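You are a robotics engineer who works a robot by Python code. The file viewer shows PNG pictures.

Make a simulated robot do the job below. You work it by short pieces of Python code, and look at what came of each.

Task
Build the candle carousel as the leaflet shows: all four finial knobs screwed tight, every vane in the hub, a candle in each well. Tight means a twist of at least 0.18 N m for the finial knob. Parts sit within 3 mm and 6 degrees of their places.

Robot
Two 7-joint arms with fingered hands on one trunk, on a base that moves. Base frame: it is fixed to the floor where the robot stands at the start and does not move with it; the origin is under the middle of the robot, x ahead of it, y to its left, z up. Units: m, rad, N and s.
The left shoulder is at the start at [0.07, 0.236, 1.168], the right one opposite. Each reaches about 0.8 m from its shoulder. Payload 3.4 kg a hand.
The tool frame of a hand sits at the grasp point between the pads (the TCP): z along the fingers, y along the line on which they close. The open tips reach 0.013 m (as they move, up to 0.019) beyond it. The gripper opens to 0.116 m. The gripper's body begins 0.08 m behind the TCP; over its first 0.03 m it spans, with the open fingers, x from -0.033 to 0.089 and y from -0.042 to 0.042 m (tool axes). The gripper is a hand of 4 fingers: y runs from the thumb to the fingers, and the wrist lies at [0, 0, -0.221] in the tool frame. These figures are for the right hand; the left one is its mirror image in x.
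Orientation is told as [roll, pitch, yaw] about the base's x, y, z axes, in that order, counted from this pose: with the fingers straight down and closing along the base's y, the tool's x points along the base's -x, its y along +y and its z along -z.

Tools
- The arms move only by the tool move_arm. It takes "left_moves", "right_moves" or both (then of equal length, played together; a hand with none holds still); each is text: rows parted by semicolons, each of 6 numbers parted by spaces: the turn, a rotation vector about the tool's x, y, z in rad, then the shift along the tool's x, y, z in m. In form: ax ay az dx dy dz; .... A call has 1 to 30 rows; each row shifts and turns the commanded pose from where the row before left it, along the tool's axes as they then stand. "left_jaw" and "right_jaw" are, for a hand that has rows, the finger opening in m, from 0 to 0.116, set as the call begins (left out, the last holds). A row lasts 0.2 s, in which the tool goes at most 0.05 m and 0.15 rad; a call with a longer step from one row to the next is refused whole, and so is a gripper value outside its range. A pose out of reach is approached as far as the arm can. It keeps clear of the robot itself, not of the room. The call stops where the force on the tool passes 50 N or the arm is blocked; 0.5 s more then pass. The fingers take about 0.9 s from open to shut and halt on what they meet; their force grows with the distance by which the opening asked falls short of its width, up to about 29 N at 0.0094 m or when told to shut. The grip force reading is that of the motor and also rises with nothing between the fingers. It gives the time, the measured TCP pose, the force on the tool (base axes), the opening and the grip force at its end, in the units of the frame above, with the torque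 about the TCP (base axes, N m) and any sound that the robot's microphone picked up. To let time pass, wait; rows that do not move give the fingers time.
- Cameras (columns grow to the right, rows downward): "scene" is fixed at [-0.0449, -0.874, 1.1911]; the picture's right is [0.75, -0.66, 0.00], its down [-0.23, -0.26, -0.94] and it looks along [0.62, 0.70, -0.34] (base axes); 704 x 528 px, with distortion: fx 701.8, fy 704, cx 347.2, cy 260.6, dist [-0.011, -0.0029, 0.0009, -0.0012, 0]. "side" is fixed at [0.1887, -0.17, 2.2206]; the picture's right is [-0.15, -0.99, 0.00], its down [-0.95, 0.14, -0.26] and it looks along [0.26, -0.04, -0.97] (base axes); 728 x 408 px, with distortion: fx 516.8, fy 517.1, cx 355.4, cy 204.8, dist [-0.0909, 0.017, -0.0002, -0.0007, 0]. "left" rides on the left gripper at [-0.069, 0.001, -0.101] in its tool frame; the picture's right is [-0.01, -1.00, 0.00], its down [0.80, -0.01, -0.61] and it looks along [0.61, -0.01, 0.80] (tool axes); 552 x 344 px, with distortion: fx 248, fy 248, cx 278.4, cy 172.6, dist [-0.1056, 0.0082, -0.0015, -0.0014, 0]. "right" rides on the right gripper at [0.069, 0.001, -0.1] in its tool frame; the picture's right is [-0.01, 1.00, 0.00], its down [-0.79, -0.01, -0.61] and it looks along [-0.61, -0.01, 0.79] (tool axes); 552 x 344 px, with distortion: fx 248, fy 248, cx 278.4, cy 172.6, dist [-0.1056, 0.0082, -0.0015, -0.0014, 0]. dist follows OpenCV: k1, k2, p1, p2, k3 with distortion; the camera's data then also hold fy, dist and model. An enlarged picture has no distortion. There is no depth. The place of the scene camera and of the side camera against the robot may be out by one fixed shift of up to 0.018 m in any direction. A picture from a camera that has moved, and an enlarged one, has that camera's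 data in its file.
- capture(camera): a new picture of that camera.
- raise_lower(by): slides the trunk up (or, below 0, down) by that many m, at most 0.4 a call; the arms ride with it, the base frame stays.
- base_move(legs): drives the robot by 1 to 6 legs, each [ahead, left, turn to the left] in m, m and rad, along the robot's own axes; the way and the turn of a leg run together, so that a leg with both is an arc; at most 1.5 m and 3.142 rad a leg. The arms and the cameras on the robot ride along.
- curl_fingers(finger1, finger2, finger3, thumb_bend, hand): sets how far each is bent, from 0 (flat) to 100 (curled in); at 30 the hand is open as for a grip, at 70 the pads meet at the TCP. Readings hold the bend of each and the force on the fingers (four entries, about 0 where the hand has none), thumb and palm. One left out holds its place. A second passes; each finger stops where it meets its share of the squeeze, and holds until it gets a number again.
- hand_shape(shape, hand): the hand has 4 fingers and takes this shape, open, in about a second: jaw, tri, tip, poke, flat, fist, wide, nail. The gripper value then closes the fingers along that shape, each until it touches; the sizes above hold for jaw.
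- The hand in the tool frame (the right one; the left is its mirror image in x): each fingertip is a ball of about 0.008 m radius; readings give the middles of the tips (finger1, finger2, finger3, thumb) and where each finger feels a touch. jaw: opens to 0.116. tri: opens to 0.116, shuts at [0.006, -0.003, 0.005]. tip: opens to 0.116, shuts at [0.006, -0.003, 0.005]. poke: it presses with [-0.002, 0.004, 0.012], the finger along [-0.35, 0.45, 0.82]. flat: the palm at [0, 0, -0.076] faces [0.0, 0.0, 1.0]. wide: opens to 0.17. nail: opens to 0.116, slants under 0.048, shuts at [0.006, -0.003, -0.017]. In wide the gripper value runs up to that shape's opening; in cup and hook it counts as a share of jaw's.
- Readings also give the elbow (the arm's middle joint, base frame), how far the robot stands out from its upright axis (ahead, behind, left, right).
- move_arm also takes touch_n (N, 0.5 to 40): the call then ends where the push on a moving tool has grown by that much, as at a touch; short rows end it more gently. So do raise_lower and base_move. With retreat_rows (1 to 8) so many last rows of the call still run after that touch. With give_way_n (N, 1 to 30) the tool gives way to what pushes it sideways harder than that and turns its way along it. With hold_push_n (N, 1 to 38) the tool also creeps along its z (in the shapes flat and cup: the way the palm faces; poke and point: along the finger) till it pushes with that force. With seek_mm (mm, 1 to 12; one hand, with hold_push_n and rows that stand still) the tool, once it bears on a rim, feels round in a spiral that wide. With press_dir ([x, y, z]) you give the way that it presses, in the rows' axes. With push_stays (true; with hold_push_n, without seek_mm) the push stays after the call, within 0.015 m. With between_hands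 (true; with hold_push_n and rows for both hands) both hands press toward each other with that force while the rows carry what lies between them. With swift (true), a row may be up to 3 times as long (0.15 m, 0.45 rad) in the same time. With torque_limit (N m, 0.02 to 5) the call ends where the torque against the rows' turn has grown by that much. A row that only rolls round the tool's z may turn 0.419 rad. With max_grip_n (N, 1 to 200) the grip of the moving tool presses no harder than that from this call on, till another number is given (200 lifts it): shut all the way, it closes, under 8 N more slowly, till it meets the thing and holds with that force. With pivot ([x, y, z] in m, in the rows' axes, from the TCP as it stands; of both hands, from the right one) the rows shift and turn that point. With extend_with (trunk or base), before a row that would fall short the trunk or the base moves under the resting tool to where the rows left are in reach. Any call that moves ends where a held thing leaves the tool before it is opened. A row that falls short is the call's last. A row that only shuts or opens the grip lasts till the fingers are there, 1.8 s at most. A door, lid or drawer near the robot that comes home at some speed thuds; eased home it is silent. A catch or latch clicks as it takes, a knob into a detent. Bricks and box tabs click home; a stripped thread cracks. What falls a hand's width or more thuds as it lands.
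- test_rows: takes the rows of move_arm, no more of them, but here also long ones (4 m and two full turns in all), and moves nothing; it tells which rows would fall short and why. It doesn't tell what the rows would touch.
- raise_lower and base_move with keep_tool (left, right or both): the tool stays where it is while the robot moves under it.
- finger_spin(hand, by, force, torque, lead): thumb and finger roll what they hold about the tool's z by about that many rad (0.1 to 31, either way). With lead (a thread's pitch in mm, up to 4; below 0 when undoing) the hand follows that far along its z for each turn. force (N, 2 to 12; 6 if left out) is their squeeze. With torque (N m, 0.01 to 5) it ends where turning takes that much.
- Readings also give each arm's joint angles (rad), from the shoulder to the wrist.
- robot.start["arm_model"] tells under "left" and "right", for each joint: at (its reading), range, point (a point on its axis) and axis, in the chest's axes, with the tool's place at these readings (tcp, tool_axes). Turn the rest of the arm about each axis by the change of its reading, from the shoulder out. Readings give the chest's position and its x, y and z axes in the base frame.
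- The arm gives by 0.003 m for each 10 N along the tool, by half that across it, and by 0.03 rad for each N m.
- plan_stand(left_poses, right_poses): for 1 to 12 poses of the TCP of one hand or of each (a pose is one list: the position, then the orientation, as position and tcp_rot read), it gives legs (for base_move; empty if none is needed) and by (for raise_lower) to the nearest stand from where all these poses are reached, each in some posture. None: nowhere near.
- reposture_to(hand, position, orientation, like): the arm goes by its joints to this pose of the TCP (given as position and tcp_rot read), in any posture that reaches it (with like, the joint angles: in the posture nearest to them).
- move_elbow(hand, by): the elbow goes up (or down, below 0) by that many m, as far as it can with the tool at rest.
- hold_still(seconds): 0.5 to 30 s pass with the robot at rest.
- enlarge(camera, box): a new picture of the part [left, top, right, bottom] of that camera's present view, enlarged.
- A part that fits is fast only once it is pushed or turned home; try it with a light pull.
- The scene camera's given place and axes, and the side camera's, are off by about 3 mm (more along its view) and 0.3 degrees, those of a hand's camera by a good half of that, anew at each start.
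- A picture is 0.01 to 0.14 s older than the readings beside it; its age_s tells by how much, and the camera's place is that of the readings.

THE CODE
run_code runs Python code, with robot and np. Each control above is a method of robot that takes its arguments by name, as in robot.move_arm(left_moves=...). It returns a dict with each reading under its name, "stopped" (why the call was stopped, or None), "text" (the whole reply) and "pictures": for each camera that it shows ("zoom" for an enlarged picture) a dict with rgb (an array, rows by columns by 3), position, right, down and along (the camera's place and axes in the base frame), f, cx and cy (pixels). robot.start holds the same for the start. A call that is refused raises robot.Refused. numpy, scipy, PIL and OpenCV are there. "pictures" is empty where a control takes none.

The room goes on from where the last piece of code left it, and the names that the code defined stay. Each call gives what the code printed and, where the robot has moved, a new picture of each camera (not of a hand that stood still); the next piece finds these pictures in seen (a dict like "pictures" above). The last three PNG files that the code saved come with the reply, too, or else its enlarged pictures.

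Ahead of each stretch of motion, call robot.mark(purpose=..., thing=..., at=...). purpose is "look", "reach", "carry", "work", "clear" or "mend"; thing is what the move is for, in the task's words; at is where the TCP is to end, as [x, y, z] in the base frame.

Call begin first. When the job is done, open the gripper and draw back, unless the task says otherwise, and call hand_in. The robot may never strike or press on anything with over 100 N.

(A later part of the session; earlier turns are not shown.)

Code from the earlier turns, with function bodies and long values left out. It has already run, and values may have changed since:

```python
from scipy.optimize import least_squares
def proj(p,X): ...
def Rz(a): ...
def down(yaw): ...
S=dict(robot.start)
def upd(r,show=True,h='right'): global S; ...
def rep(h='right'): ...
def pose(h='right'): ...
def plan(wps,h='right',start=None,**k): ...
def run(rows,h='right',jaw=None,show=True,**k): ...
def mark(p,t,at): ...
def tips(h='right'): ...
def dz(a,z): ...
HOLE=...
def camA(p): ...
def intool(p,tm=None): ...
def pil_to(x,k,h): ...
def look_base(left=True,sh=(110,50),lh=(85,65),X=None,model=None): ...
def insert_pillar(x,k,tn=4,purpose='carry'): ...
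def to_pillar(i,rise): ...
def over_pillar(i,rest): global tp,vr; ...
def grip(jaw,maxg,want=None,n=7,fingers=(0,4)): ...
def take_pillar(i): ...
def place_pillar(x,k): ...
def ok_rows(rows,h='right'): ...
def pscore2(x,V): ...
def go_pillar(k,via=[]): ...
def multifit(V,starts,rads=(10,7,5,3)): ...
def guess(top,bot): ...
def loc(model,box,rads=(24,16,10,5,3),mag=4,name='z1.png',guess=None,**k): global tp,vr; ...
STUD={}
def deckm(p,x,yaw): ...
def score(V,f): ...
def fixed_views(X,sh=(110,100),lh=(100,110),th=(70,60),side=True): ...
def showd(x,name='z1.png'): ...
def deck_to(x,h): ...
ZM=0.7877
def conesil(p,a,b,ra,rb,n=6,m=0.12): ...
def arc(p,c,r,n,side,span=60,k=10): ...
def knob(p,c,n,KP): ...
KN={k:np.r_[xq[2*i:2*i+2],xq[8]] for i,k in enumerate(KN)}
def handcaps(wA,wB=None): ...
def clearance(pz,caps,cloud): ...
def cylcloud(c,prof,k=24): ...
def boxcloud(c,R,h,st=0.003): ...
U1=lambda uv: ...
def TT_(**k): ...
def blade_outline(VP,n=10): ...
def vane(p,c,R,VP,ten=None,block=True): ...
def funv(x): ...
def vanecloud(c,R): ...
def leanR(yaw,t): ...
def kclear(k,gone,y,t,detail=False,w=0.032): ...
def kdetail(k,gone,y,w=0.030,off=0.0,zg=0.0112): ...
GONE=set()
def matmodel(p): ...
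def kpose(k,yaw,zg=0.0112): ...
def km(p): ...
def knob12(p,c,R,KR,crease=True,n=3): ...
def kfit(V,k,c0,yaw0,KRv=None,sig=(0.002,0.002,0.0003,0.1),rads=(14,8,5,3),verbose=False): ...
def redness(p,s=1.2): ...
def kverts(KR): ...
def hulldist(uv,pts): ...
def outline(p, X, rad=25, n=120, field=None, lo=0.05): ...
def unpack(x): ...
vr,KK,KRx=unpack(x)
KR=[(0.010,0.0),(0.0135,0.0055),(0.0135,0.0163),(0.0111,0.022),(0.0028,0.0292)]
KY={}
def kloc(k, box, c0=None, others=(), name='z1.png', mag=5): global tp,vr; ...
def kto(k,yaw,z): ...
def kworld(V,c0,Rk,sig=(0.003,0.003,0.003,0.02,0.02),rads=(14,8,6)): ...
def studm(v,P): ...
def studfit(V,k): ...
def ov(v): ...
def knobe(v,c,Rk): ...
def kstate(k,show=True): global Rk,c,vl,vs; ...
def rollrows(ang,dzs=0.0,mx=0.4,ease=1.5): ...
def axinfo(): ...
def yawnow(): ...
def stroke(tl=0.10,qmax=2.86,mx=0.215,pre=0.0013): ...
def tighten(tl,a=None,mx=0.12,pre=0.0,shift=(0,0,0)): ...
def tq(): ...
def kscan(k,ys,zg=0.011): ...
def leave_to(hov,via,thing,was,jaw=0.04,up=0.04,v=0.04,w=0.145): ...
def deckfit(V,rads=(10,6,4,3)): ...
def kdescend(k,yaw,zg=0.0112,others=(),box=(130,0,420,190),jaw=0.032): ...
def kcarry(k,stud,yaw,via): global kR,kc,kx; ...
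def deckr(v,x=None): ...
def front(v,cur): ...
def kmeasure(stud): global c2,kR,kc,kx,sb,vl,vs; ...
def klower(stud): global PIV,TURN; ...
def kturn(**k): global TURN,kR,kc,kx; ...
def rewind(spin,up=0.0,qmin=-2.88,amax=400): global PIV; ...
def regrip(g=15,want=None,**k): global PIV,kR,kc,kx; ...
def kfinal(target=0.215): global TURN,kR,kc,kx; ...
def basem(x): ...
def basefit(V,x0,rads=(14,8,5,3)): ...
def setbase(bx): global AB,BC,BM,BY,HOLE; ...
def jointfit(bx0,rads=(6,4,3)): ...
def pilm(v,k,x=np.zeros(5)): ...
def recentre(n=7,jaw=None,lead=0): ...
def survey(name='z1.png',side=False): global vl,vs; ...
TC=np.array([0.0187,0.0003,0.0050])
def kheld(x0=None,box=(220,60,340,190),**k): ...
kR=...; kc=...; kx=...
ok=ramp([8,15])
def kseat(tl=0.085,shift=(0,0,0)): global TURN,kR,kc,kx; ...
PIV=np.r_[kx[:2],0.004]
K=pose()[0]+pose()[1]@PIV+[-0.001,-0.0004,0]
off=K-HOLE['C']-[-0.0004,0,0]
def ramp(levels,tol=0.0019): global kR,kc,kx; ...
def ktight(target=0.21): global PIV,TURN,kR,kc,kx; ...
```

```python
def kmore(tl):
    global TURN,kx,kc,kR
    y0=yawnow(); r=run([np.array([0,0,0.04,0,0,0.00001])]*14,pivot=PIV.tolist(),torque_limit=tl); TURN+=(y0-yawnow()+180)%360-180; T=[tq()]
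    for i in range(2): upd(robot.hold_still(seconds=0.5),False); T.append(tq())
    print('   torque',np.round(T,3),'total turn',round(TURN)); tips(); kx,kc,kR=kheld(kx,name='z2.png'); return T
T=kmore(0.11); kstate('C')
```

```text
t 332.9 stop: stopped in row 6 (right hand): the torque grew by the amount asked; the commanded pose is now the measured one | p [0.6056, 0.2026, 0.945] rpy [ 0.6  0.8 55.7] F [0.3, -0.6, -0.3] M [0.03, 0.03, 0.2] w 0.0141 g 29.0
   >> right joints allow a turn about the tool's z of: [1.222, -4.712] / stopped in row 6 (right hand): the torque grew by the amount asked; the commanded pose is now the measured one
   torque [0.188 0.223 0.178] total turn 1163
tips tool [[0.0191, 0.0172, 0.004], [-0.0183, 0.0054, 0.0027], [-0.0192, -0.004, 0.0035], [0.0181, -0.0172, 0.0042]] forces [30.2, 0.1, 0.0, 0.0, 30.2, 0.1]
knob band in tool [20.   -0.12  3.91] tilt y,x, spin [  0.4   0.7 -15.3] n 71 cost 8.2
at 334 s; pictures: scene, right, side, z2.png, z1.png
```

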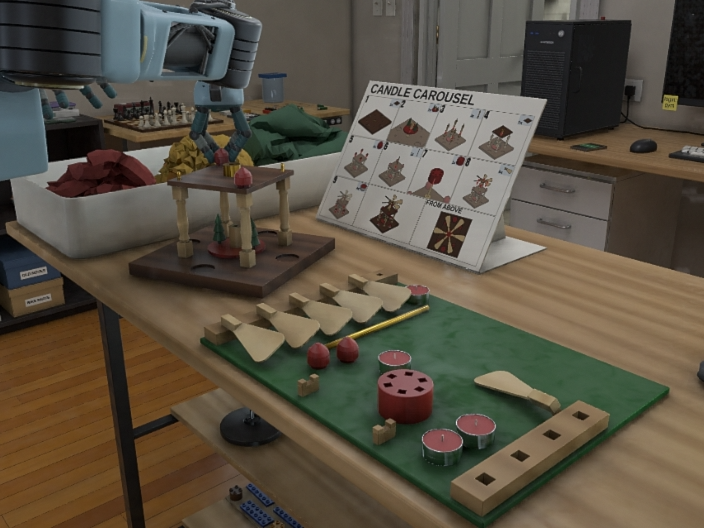

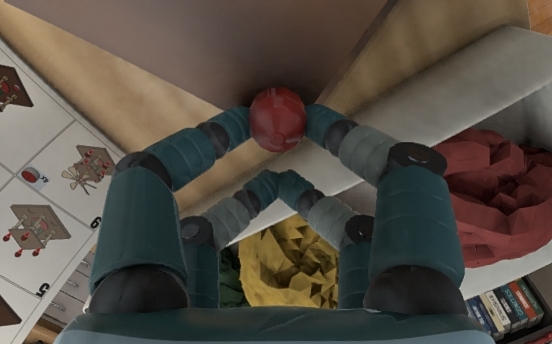

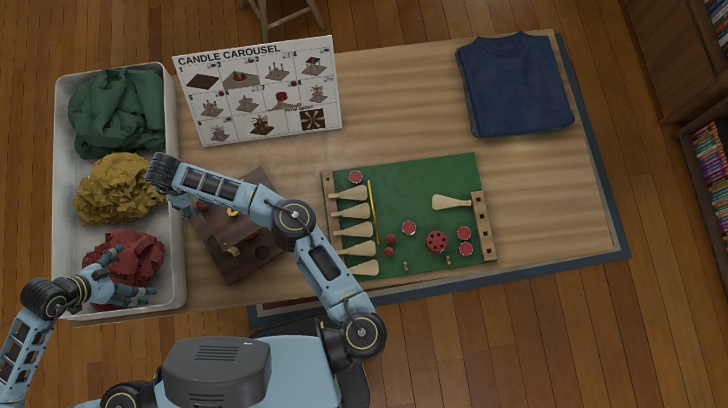

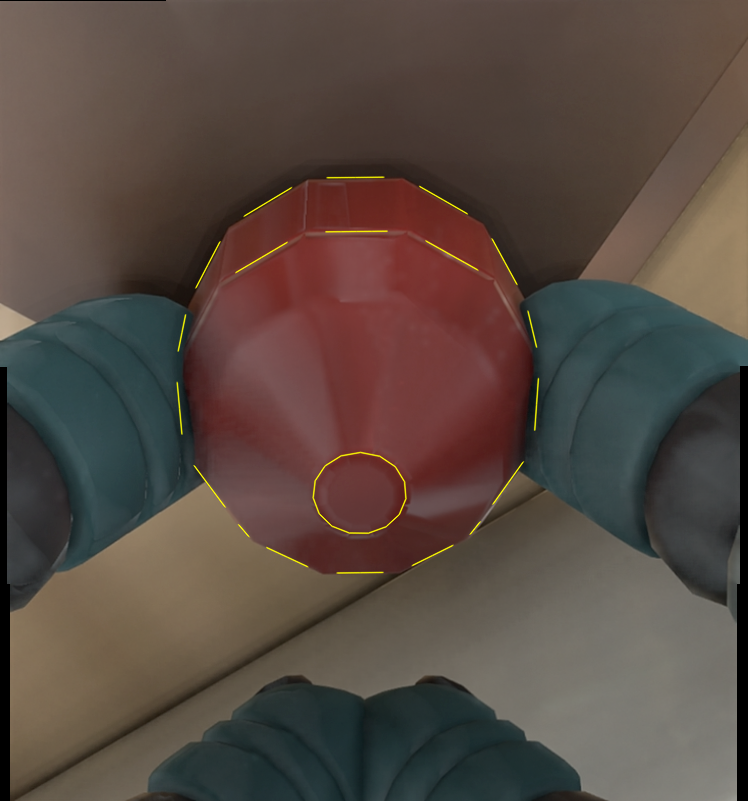

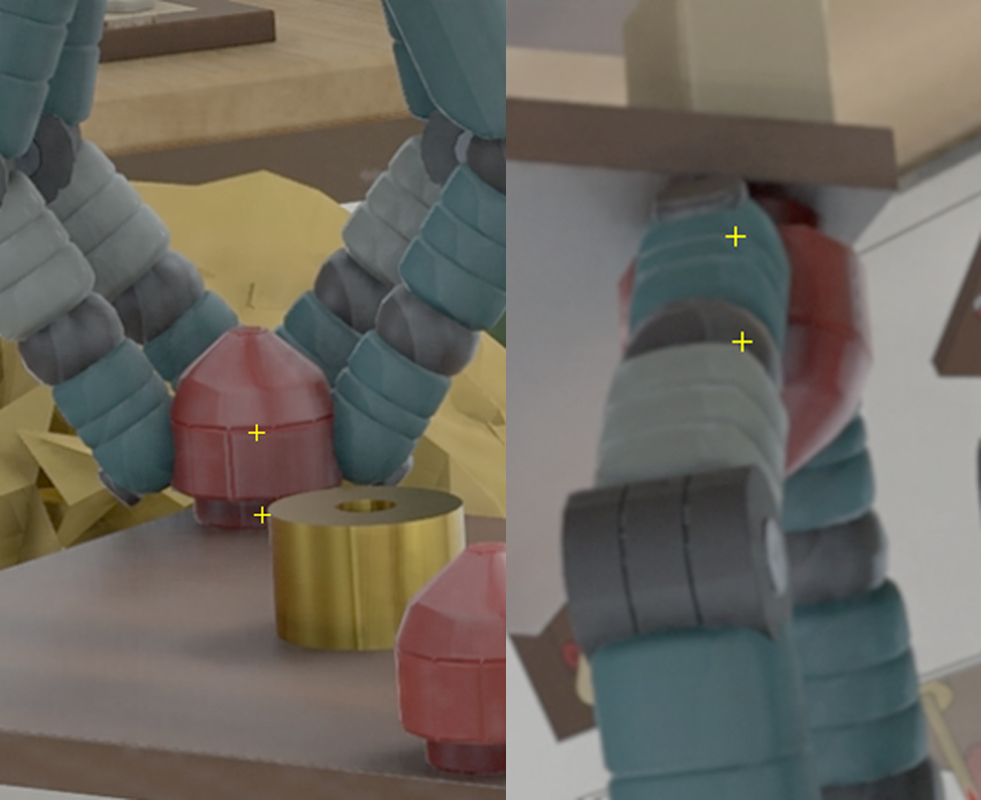

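```python
def kmore(tl,deg=30):
    global TURN,kx,kc,kR
    n=int(np.ceil(np.radians(deg)/0.04))
    y0=yawnow(); r=run([np.array([0,0,np.radians(deg)/n,0,0,0.00001])]*n,pivot=PIV.tolist(),torque_limit=tl); TURN+=(y0-yawnow()+180)%360-180; T=[tq()]
    for i in range(2): upd(robot.hold_still(seconds=0.5),False); T.append(tq())
    print('   torque',np.round(T,3),'total turn',round(TURN)); tips(); kx,kc,kR=kheld(kx,name='z2.png'); return T
T=kmore(0.12,9)
GONE.add('sC')
kscan('k3',np.arange(19.35+7.5-60,310,15),zg=0.012)
kscan('k2',np.arange(-30,310,7.5))
```

```text
t 335.8 stop: None | p [0.6095, 0.1998, 0.9466] rpy [ 0.5  0.7 46.8] F [-1.7, 0.6, 0.0] M [0.02, 0.02, 0.28] w 0.0141 g 28.7
   >> right joints allow a turn about the tool's z of: [1.047, -4.887]
   torque [0.313 0.296 0.322] total turn 1172
tips tool [[0.0191, 0.0172, 0.004], [-0.0183, 0.0054, 0.0027], [-0.0192, -0.004, 0.0035], [0.0187, -0.0173, 0.0037]] forces [31.8, 0.1, 0.1, 0.0, 29.7, 0.0]
knob band in tool [20.11 -0.06  3.99] tilt y,x, spin [  0.6   0.5 -14. ] n 66 cost 7.1
k3 -3.1 [('shaft', -0.1), ('shaft', 2.7)]
k2 217.5 [('v0', -1.4), ('v0', 0.0)]
at 337 s; pictures: scene, right, side, z2.png
```

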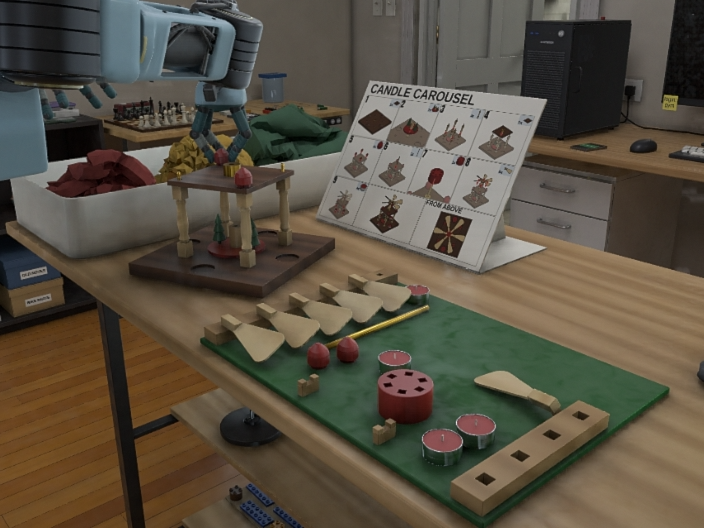

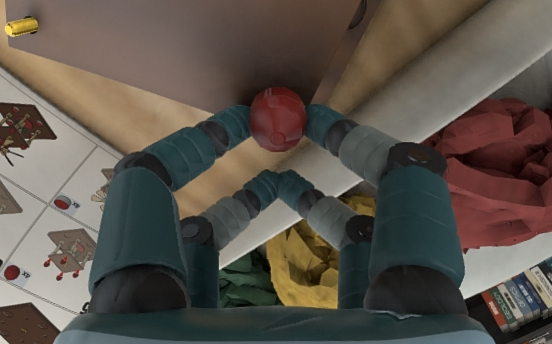

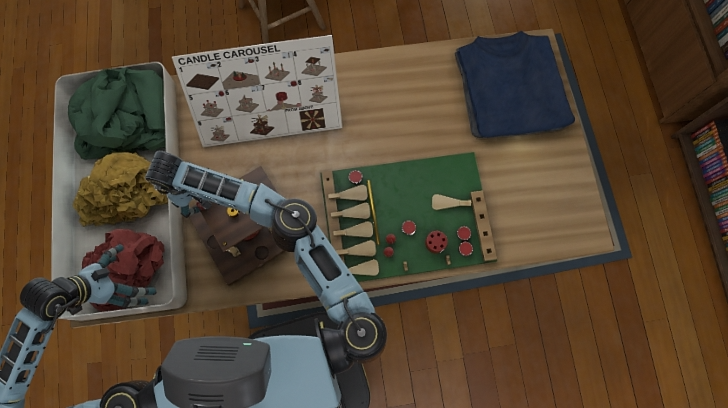

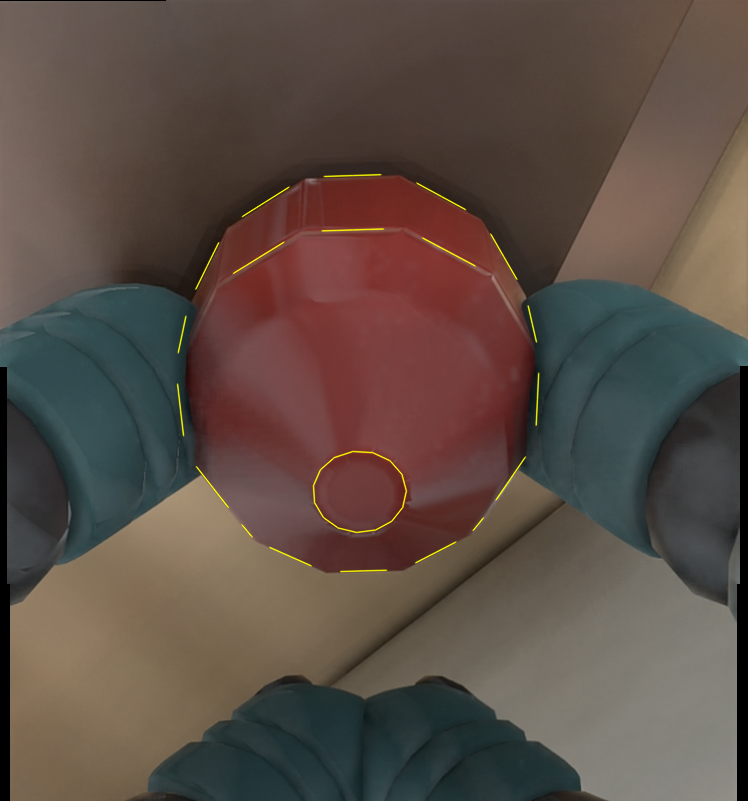

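```python
hov=dz(kpose('k3',-3.1,0.012),0.032)
leave_to(hov,[(np.array([0.565,-0.02,0.99]),down(25),0.07),(np.array([0.50,-0.25,0.91]),down(2),0.05)],'finial knob','finial knob',up=0.045)
KY['k2']=0.0
print('knob band centre in tool',kloc('k3',(150,0,420,190),others=(),name='z3.png'))
b,d=survey()
```

```text
18 rows
t 338.0 stop: None | p [0.61, 0.1993, 0.9469] rpy [ 0.4  0.6 46.1] F [1.4, -0.3, 0.1] M [0.01, 0.0, -0.01] w 0.04 g 0.1
   >> right joints allow a turn about the tool's z of: [1.047, -4.887]
t 342.8 stop: None | p [0.4792, -0.2958, 0.8331] rpy [ 0.  -0.1 -2.9] F [0.8, -0.6, 0.4] M [-0.04, 0.02, 0.02] w 0.0401 g 0.0
   >> right joints allow a turn about the tool's z of: [0.698, -5.236]
n 108 cost 5.8 true-read [-0.423  -0.3132 -0.7992]
knob band centre in tool [0.0191 0.0005 0.0336]
base [-1.39  7.06] 1.69 [0.56, 0.54]
deck [-0.15  0.82 -0.3 ] [-0.05 -0.02 -0.03] [0.82, 0.78]
A [-0.17  0.75  0.03] [-0.11 -0.08]
B [-1.04 -1.12  0.97] [-0.36  0.09]
C [0.13 0.59 0.24] [-0.16 -0.24]
D [0.28 0.14 0.4 ] [-0.12 -0.11]
at 343 s; pictures: scene, right, side, z3.png, z1.png
```

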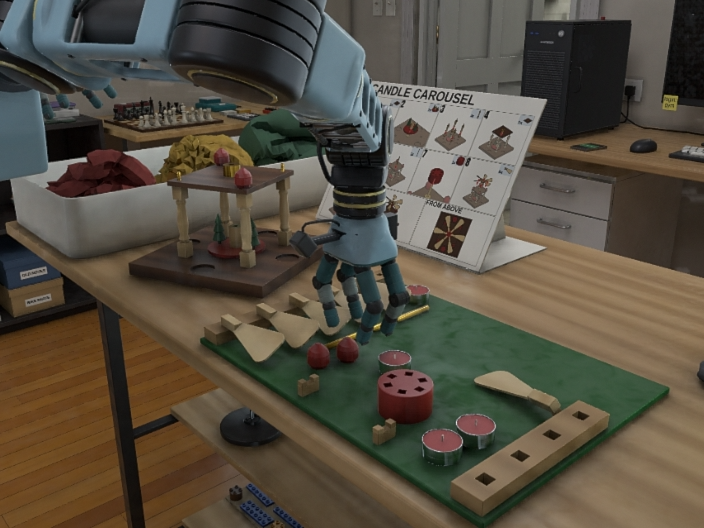

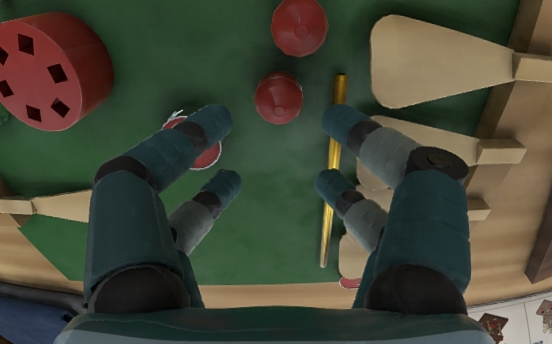

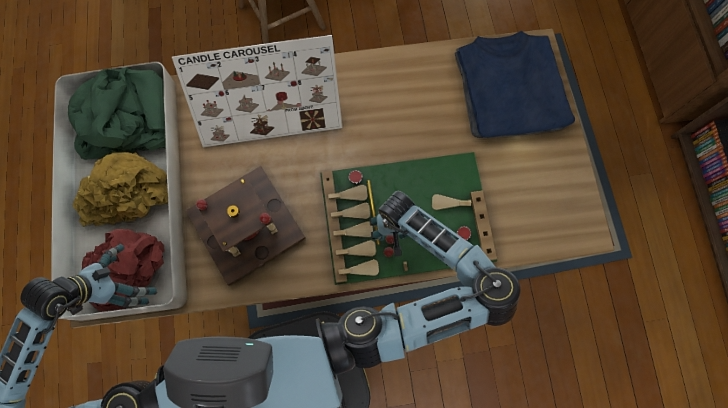

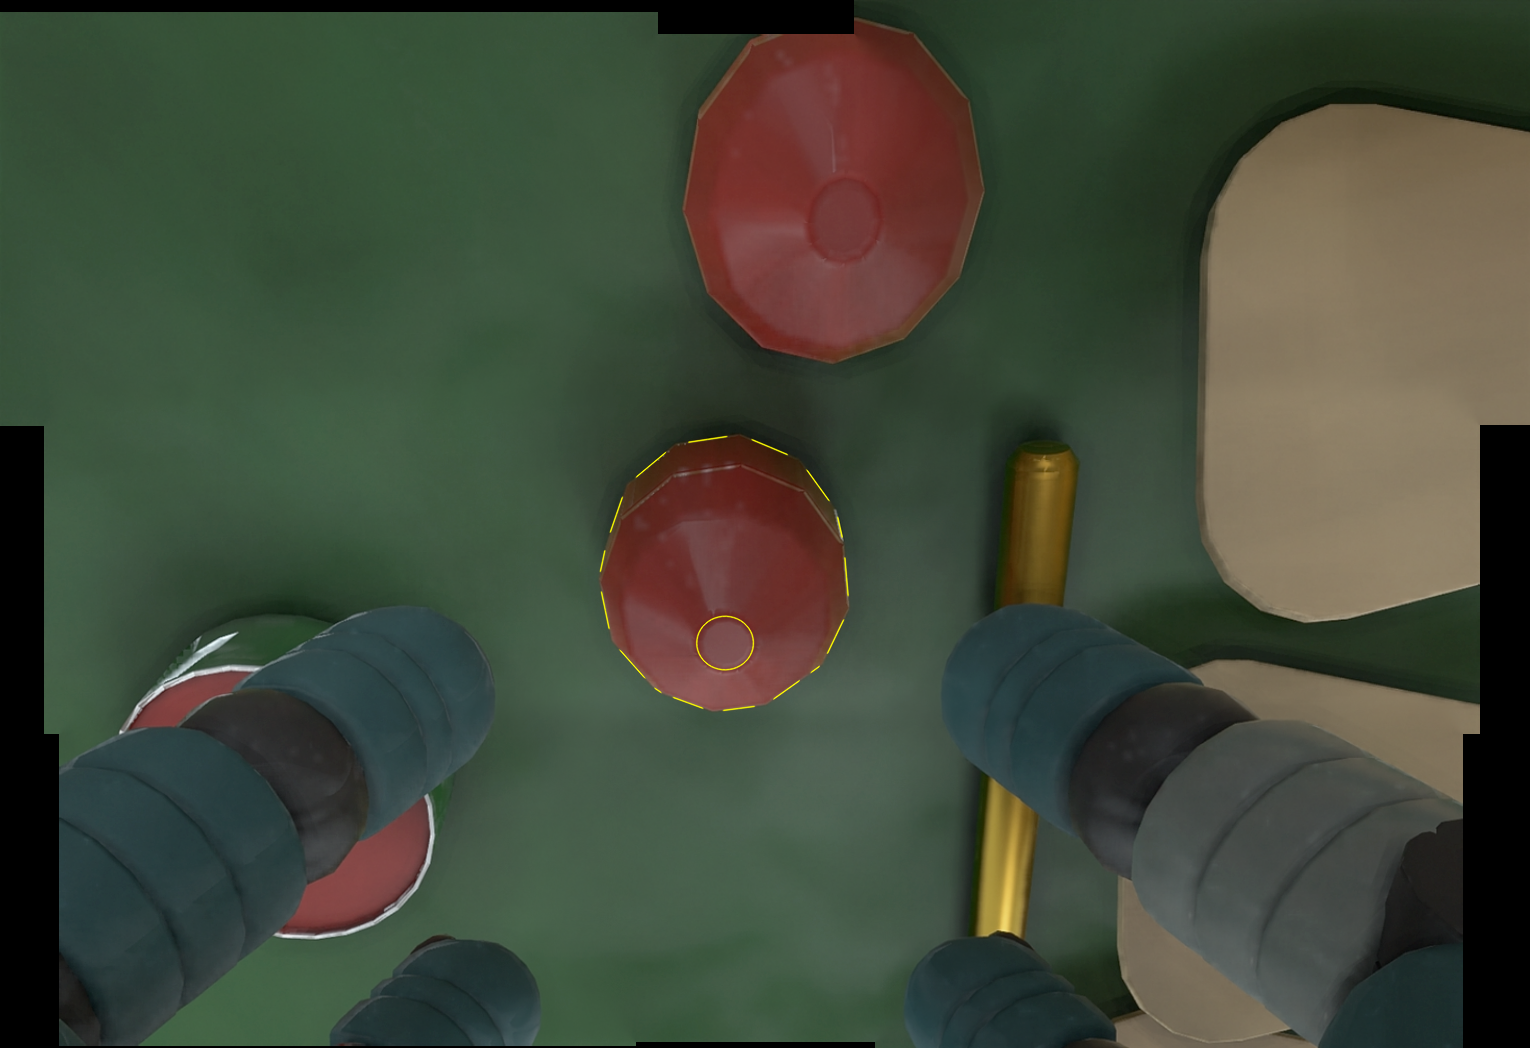

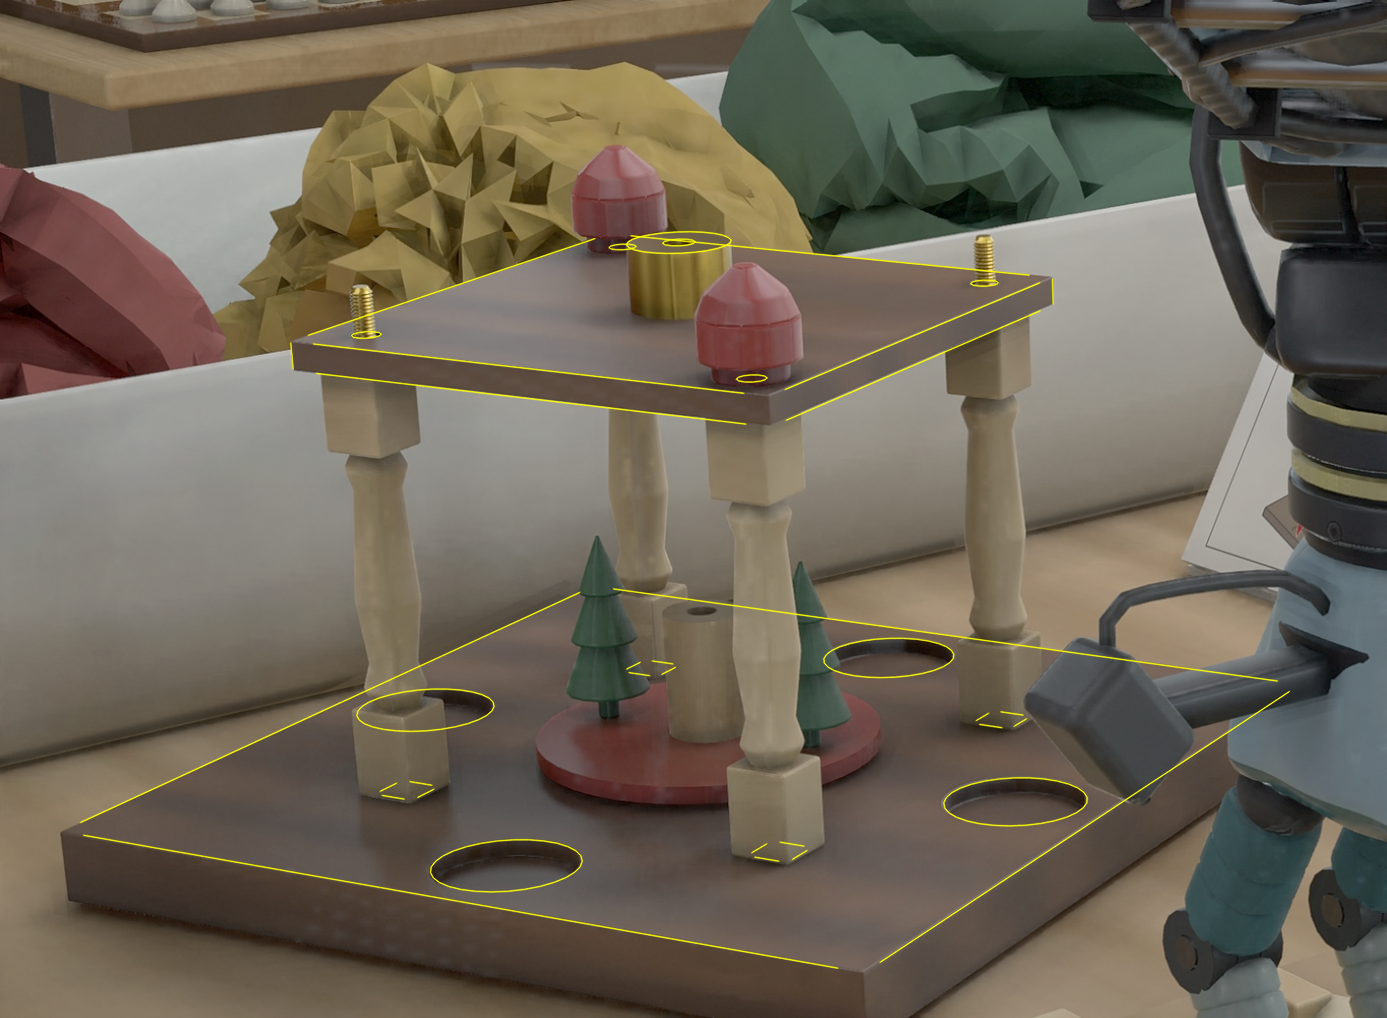

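```python
fr=redness(vr); Vt=kverts(KR); best=None
for y0 in np.radians([0,8,16,24]):
    x=np.r_[KN['k2'][:2],y0]
    for rad in(30,12,8):
        O=outline(vr,np.r_[x[:2],ZM]+Vt@Rz(x[2]).T,rad,field=fr)
        s=least_squares(lambda x:hulldist(proj(vr,np.r_[x[:2],ZM]+Vt@Rz(x[2]).T),O),x,x_scale=[0.001,0.001,0.1],loss='soft_l1'); x=s.x
    if best is None or s.cost<best[0]: best=(s.cost,x)
print(best,KN['k2']); KN['k2']=np.r_[best[1][:2],ZM]; KY['k2']=np.degrees(best[1][2])%30; print(KY)
DK=d.copy(); DK[:2]-=[0,0.0005]
kx,kc,kR=kdescend('k3',-3.1,zg=0.0122,others=('k2',),box=(150,0,420,190),jaw=0.031)
```

```text
(np.float64(15.398454243067798), array([ 0.4242, -0.2828, -0.0086])) [ 0.4243 -0.2824  0.7877]
{'k0': np.float64(8.629645103923526), 'k1': np.float64(29.420348447872055), 'k3': np.float64(19.346032892163297), 'k2': np.float64(29.504991256743814)}
n 211 cost 11.0 true-read [-0.5102 -0.3264 -0.7991]
t 344.7 stop: None | p [0.4789, -0.2955, 0.8054] rpy [ 0.   0.7 -2.9] F [-0.3, 0.6, 0.2] M [-0.01, -0.04, -0.01] w 0.0301 g 0.1
   >> right joints allow a turn about the tool's z of: [0.698, -5.236]
tips tool [[0.0189, 0.0231, 0.0053], [-0.0185, 0.0231, 0.0047], [-0.0185, -0.0228, 0.0047], [0.0187, -0.0234, 0.0055]] forces [0.0, 0.0, 0.0, 0.0, 0.0, 0.0]
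knob band in tool [18.64 -0.19  5.9 ] tilt y,x, spin [-0.7  0.1 -7.2] n 55 cost 9.7
at 345 s; pictures: scene, right, side, z3.png, z1.png
```

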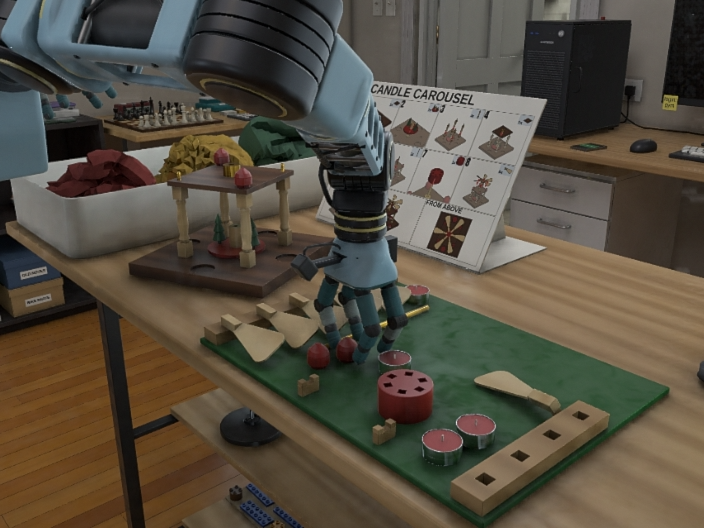

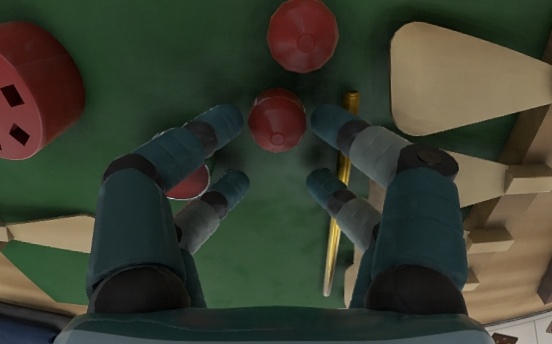

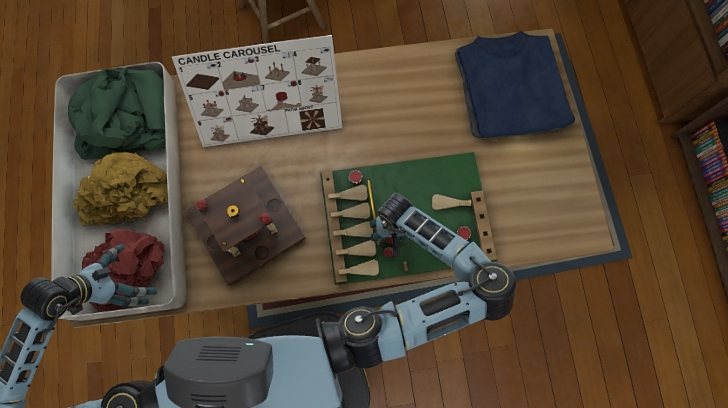

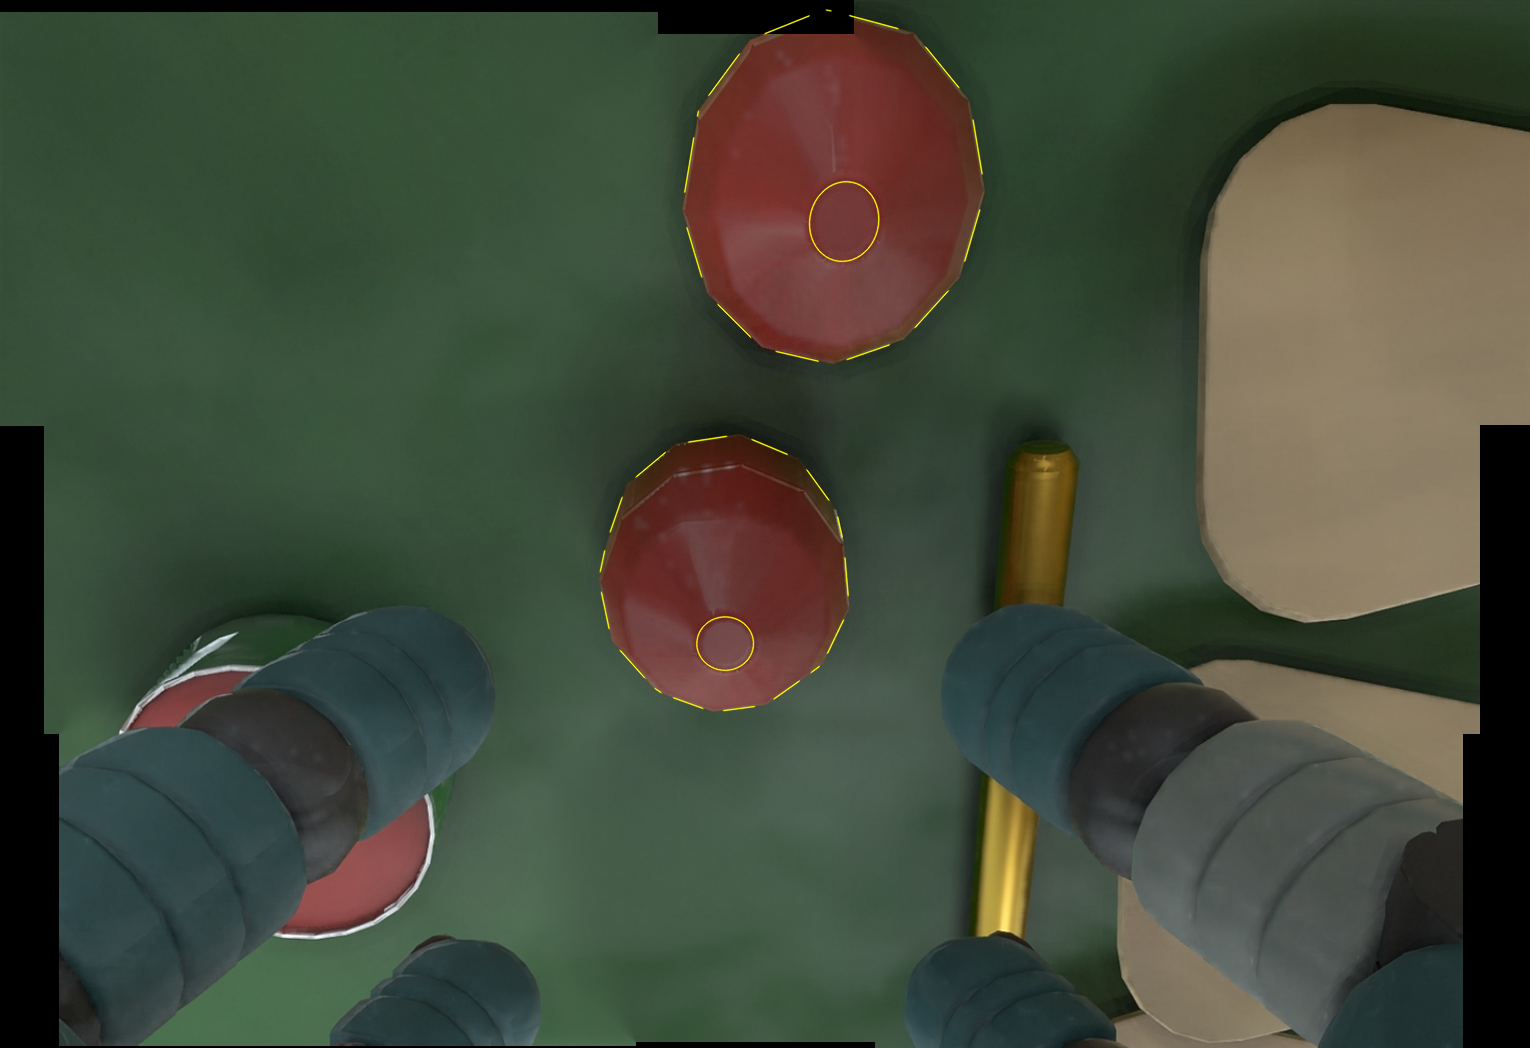

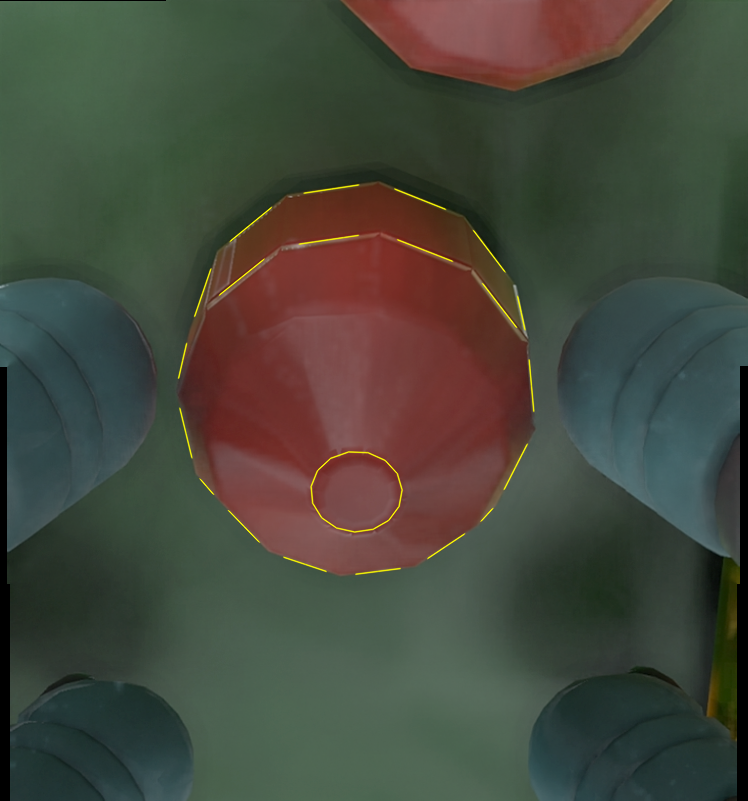

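```python
def kcarry(k,stud,yaw,via,w=0.145):
    global kx,kc,kR
    sp0=np.degrees(kx[5]); grip(0.0,14,n=1); kx,kc,kR=kheld(kx[:3]-[0,0,0.001],name='z3.png')
    print('spin drift',round((np.degrees(kx[5])-sp0+15)%30-15,1))
    if min(S['right_finger forces'][i] for i in(0,4))<8 or abs(kx[0]-0.019)>0.002: print('bad grip'); return False
    GONE.add(k); st=pose(); hov=kto(stud,yaw,STUD[stud][2]+0.013)
    wps=[(st[0]+[0,0,0.05],st[1],0.022)]+via+[(hov[0]+[0,0,0.024],hov[1],0.018),hov]
    rows=plan(wps,v=0.04,w=w); print(len(rows),hov[0])
    if len(rows)>30 or not ok_rows(rows): return False
    mark('carry','finial knob',hov[0]); run(rows,**({'swift':True} if w>0.15 else {})); print(S['right_joint angles']); return True
if kcarry('k3','D',290,[(np.array([0.515,-0.24,0.93]),down(85),0.05),(np.array([0.59,-0.10,0.99]),down(190),0.06)],w=0.23): kmeasure('D')
```

```text
t 346.8 stop: None | p [0.4788, -0.2953, 0.8053] rpy [ 0.   0.7 -2.9] F [-0.1, -0.5, -1.1] M [0.03, 0.0, 0.0] w 0.0147 g 13.6
tips tool [[0.0188, 0.0179, 0.0039], [-0.0185, 0.0049, 0.0046], [-0.0191, -0.0076, 0.0039], [0.0196, -0.0189, 0.0041]] forces [12.6, 0.0, 0.0, 0.0, 12.7, 0.0]
knob band in tool [18.69  0.3   4.41] tilt y,x, spin [ -0.2   0.4 -12.7] n 60 cost 10.7
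spin drift -5.5
26 [0.6496 0.0592 0.9707]
t 353.3 stop: None | p [0.6488, 0.0595, 0.9717] rpy [  0.2   0.  -70.4] F [0.5, -0.6, -0.6] M [0.01, 0.0, -0.02] w 0.014 g 14.1
   >> right joints allow a turn about the tool's z of: [5.411, -0.524]
[1.478, 0.319, -1.346, 1.26, -1.719, 1.726, -2.416]
knob band in tool [18.69  0.3   4.72] tilt y,x, spin [  0.3  -0.1 -14. ] n 59 cost 8.4
stud [0.643  0.0765] model [0.6434 0.0768]
fit n 128 med|r| 0.37 inl 0.9 x [ 0.0002 -0.0025 -0.0003  0.0001 -0.0023  0.0019] sd [0.0001 0.0002 0.0001 0.0009 0.0007 0.0013]
true-read [ 1.0723 -0.5397 -1.1175]
foot - stud [ 0.9533  0.2586 12.598 ] axis [-0.1859 -0.5137]
at 353 s; pictures: scene, right, side, z3.png, z1.png
```

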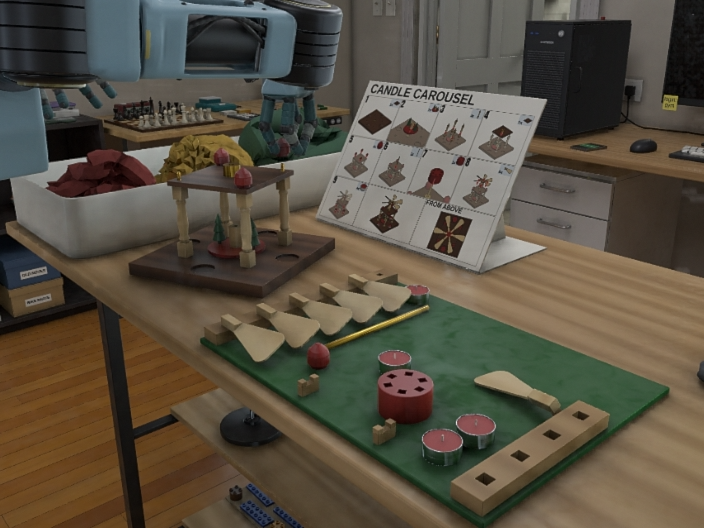

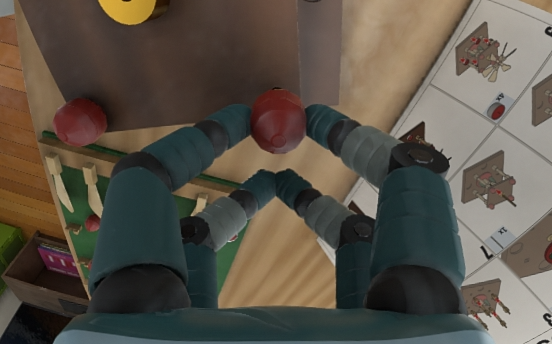

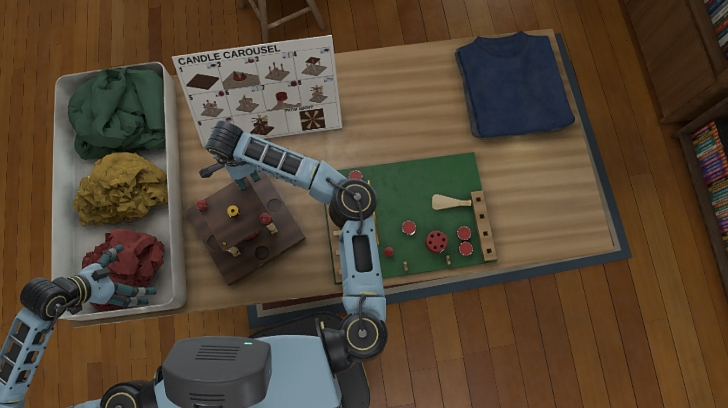

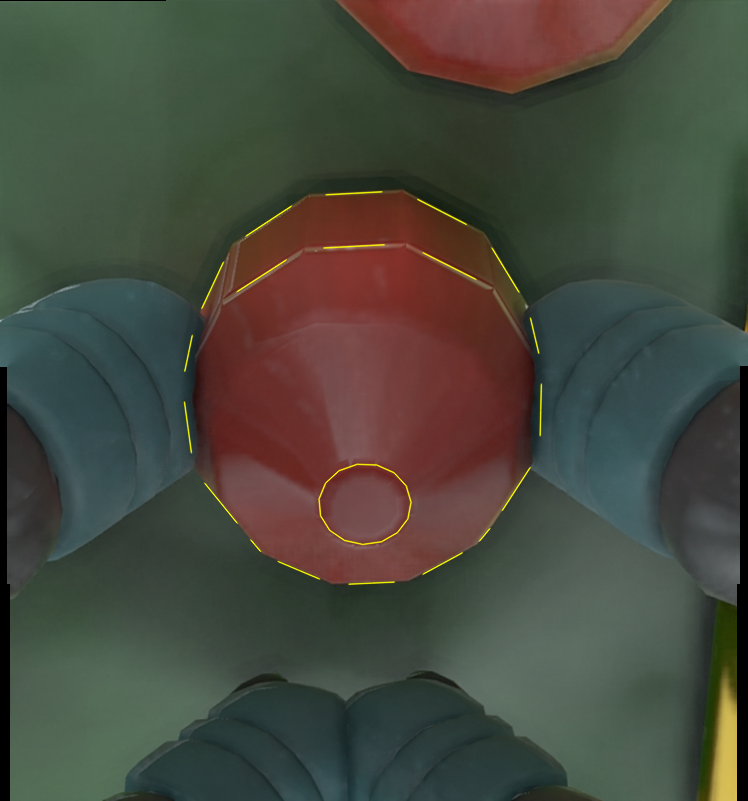

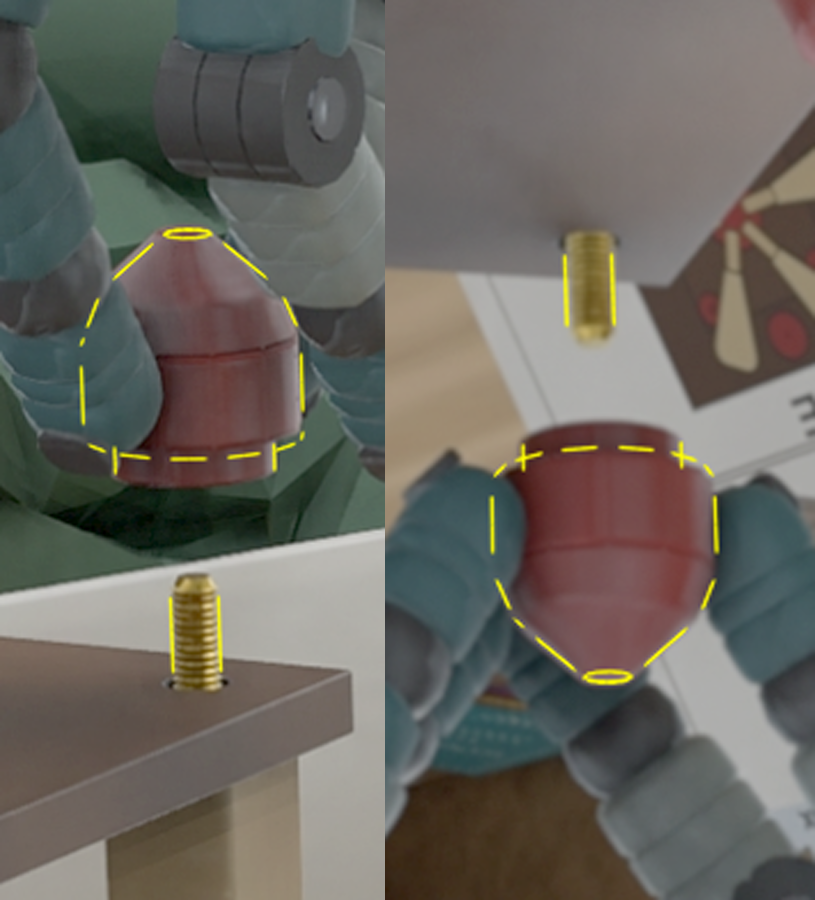

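```python
def w30(a): return (a+15)%30-15
def track():
    global SP,SPM
    SP+=w30(np.degrees(kx[5])-SPM); SPM=np.degrees(kx[5]); print('   off the face by',round(SP,1))
def rewind(up=0.0,qmin=-2.9,amax=400):
    global PIV,SP,SPM
    room=min(amax,np.degrees(S['right_joint angles'][6]-qmin)); a=(SP+1.5)%45; a+=45*np.floor((room+4-a)/45); a=min(a,room)
    rows=[np.zeros(6)]+rollrows(-np.radians(a),0,mx=0.38)
    for r in rows[1:4]: r[5]=-up/3
    rows[1][3:5]+=0.7*(kx[:2]-TC[:2]); PIV=np.r_[TC[:2],0.004]
    run(rows,jaw=0.034,pivot=PIV.tolist(),swift=True,show=False); rep(); print('   wound back',round(a,1),'q7',S['right_joint angles'][6])
    SP=(SP-a+22.5)%45-22.5; SPM-=a
def regrip(g=15,**k):
    global kx,kc,kR,PIV
    rewind(up=np.clip(0.0047-kx[2],0,0.0025),**k)
    kx,kc,kR=kheld(TC,name='z3.png',cut=1.1,sig=(0.002,0.002,0.002,0.01,0.01,0.3)); track()
    if abs(kx[0]-TC[0])>0.0014 or abs(kx[1])>0.0028 or not 0.003<kx[2]<0.0068 or S['stopped'] or abs(SP)>8: print('off centre'); return False
    ok=ramp([g]); PIV=np.r_[kx[:2],0.004]; track(); return ok
SP=8.5; SPM=np.degrees(kx[5]); go=False
if klower('D'):
    kx,kc,kR=kheld(kx,name=None); track(); PIV=np.r_[kx[:2],0.004]; mark('work','finial knob',pose()[0]+pose()[1]@PIV)
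    go=not kturn(pre=0.001)['stopped']; track()
    for i in range(2):
        go=go and regrip() and not kturn()['stopped']
        if go: track()
kstate('D'); print(go)
```

```text
t 356.9 stop: stopped in row 14 (right hand): the force on the tool changed by as much as was asked; the commanded pose now lies on the row's line, as far along as the tool got | p [0.6476, 0.0592, 0.9484] rpy [  0.    0.1 -69.9] F [-0.1, -0.1, 2.4] M [0.03, 0.01, 0.01] w 0.0144 g 13.9
   >> right joints allow a turn about the tool's z of: [5.585, -0.524] / stopped in row 14 (right hand): the force on the tool changed by as much as was asked; the commanded pose now lies on the row's line, as far along as the tool got
foot above deck 2.4
knob band in tool [18.54  0.39  3.93] tilt y,x, spin [  1.1  -0.1 -12.7] n 61 cost 4.9
   off the face by 9.8
t 362.9 stop: None | p [0.6599, 0.0726, 0.9488] rpy [ -0.6   0.  -12.8] F [0.0, 0.8, 0.9] M [0.0, 0.02, 0.03] w 0.0135 g 13.7
   >> right joints allow a turn about the tool's z of: [0.349, -5.76]
   axis at [0.6419 0.0771 0.9448] Mz about axis 0.044 q7 2.749
   turned 296.5
knob band in tool [19.06 -0.01  4.02] tilt y,x, spin [  0.6  -0.9 -14.8] n 57 cost 7.3
   total turn 303
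   off the face by 7.7
t 367.8 stop: None | p [0.6542, 0.0607, 0.947] rpy [ -0.2  -0.2 -49.2] F [1.0, -0.5, 0.3] M [0.01, 0.03, -0.02] w 0.034 g 0.1
   >> right joints allow a turn about the tool's z of: [5.934, -0.175]
   wound back 323.7 q7 -2.803
knob band in tool [19.25  1.02  4.25] tilt y,x, spin [ 1.  -0.6 -7.8] n 62 cost 10.6
   off the face by -0.2
t 369.6 stop: None | p [0.6552, 0.0615, 0.9486] rpy [ -0.2  -0.3 -49.3] F [0.3, 0.9, 0.5] M [0.0, -0.05, 0.02] w 0.0155 g 14.9
tips tool [[0.0192, 0.0191, 0.0047], [-0.0188, 0.0031, 0.002], [-0.0187, -0.0078, 0.0038], [0.0182, -0.0158, 0.0042]] forces [13.0, 0.0, 0.0, 0.0, 13.1, 0.1]
knob band in tool [19.32  1.17  3.32] tilt y,x, spin [ 1.  -0.7 -7.2] n 50 cost 5.1
   off the face by 0.3
t 375.8 stop: None | p [0.6612, 0.0707, 0.9467] rpy [ -0.3   0.1 -13.5] F [0.1, 0.1, -0.1] M [-0.02, -0.06, 0.04] w 0.0149 g 14.3
   >> right joints allow a turn about the tool's z of: [0.349, -5.76]
   axis at [0.6427 0.0763 0.9427] Mz about axis 0.042 q7 2.765
   turned 318.9
knob band in tool [19.86  0.87  3.31] tilt y,x, spin [ 0.6  0.  -7.5] n 55 cost 5.6
   total turn 627
   off the face by 0.1
t 380.7 stop: None | p [0.6522, 0.0607, 0.9469] rpy [ -0.3  -0.1 -56.8] F [-0.8, -0.6, 0.6] M [0.01, 0.0, -0.01] w 0.036 g 0.1
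   >> right joints allow a turn about the tool's z of: [5.76, -0.349]
   wound back 316.6 q7 -2.665
knob band in tool [18.67  1.57  5.43] tilt y,x, spin [ 1.3 -0.2  5.4] n 60 cost 15.3
   off the face by -2.0
t 383.3 stop: None | p [0.6522, 0.0607, 0.9466] rpy [ -0.3  -0.2 -56.8] F [0.6, 0.1, 0.3] M [0.02, -0.03, 0.0] w 0.0137 g 15.1
tips tool [[0.0191, 0.0185, 0.0041], [-0.0186, 0.0051, 0.0039], [-0.0186, -0.0056, 0.0036], [0.0191, -0.017, 0.0043]] forces [12.2, 0.0, 0.0, 0.0, 12.3, 0.1]
knob band in tool [18.74  0.33  4.06] tilt y,x, spin [ 1.2 -0.5  7.8] n 47 cost 4.5
   off the face by 0.3
t 389.4 stop: None | p [0.6607, 0.0725, 0.9465] rpy [ -0.1  -0.1 -12.9] F [-1.7, 0.2, 0.0] M [0.02, -0.04, 0.01] w 0.0144 g 15.0
   >> right joints allow a turn about the tool's z of: [0.349, -5.76]
   axis at [0.6425 0.077  0.9425] Mz about axis 0.006 q7 2.766
   turned 311.0
knob band in tool [18.89  0.5   3.73] tilt y,x, spin [ 0.6 -0.1  9. ] n 55 cost 6.7
   total turn 943
   off the face by 1.6
True
at 389 s; pictures: scene, right, side, z3.png, z2.png, z1.png
```

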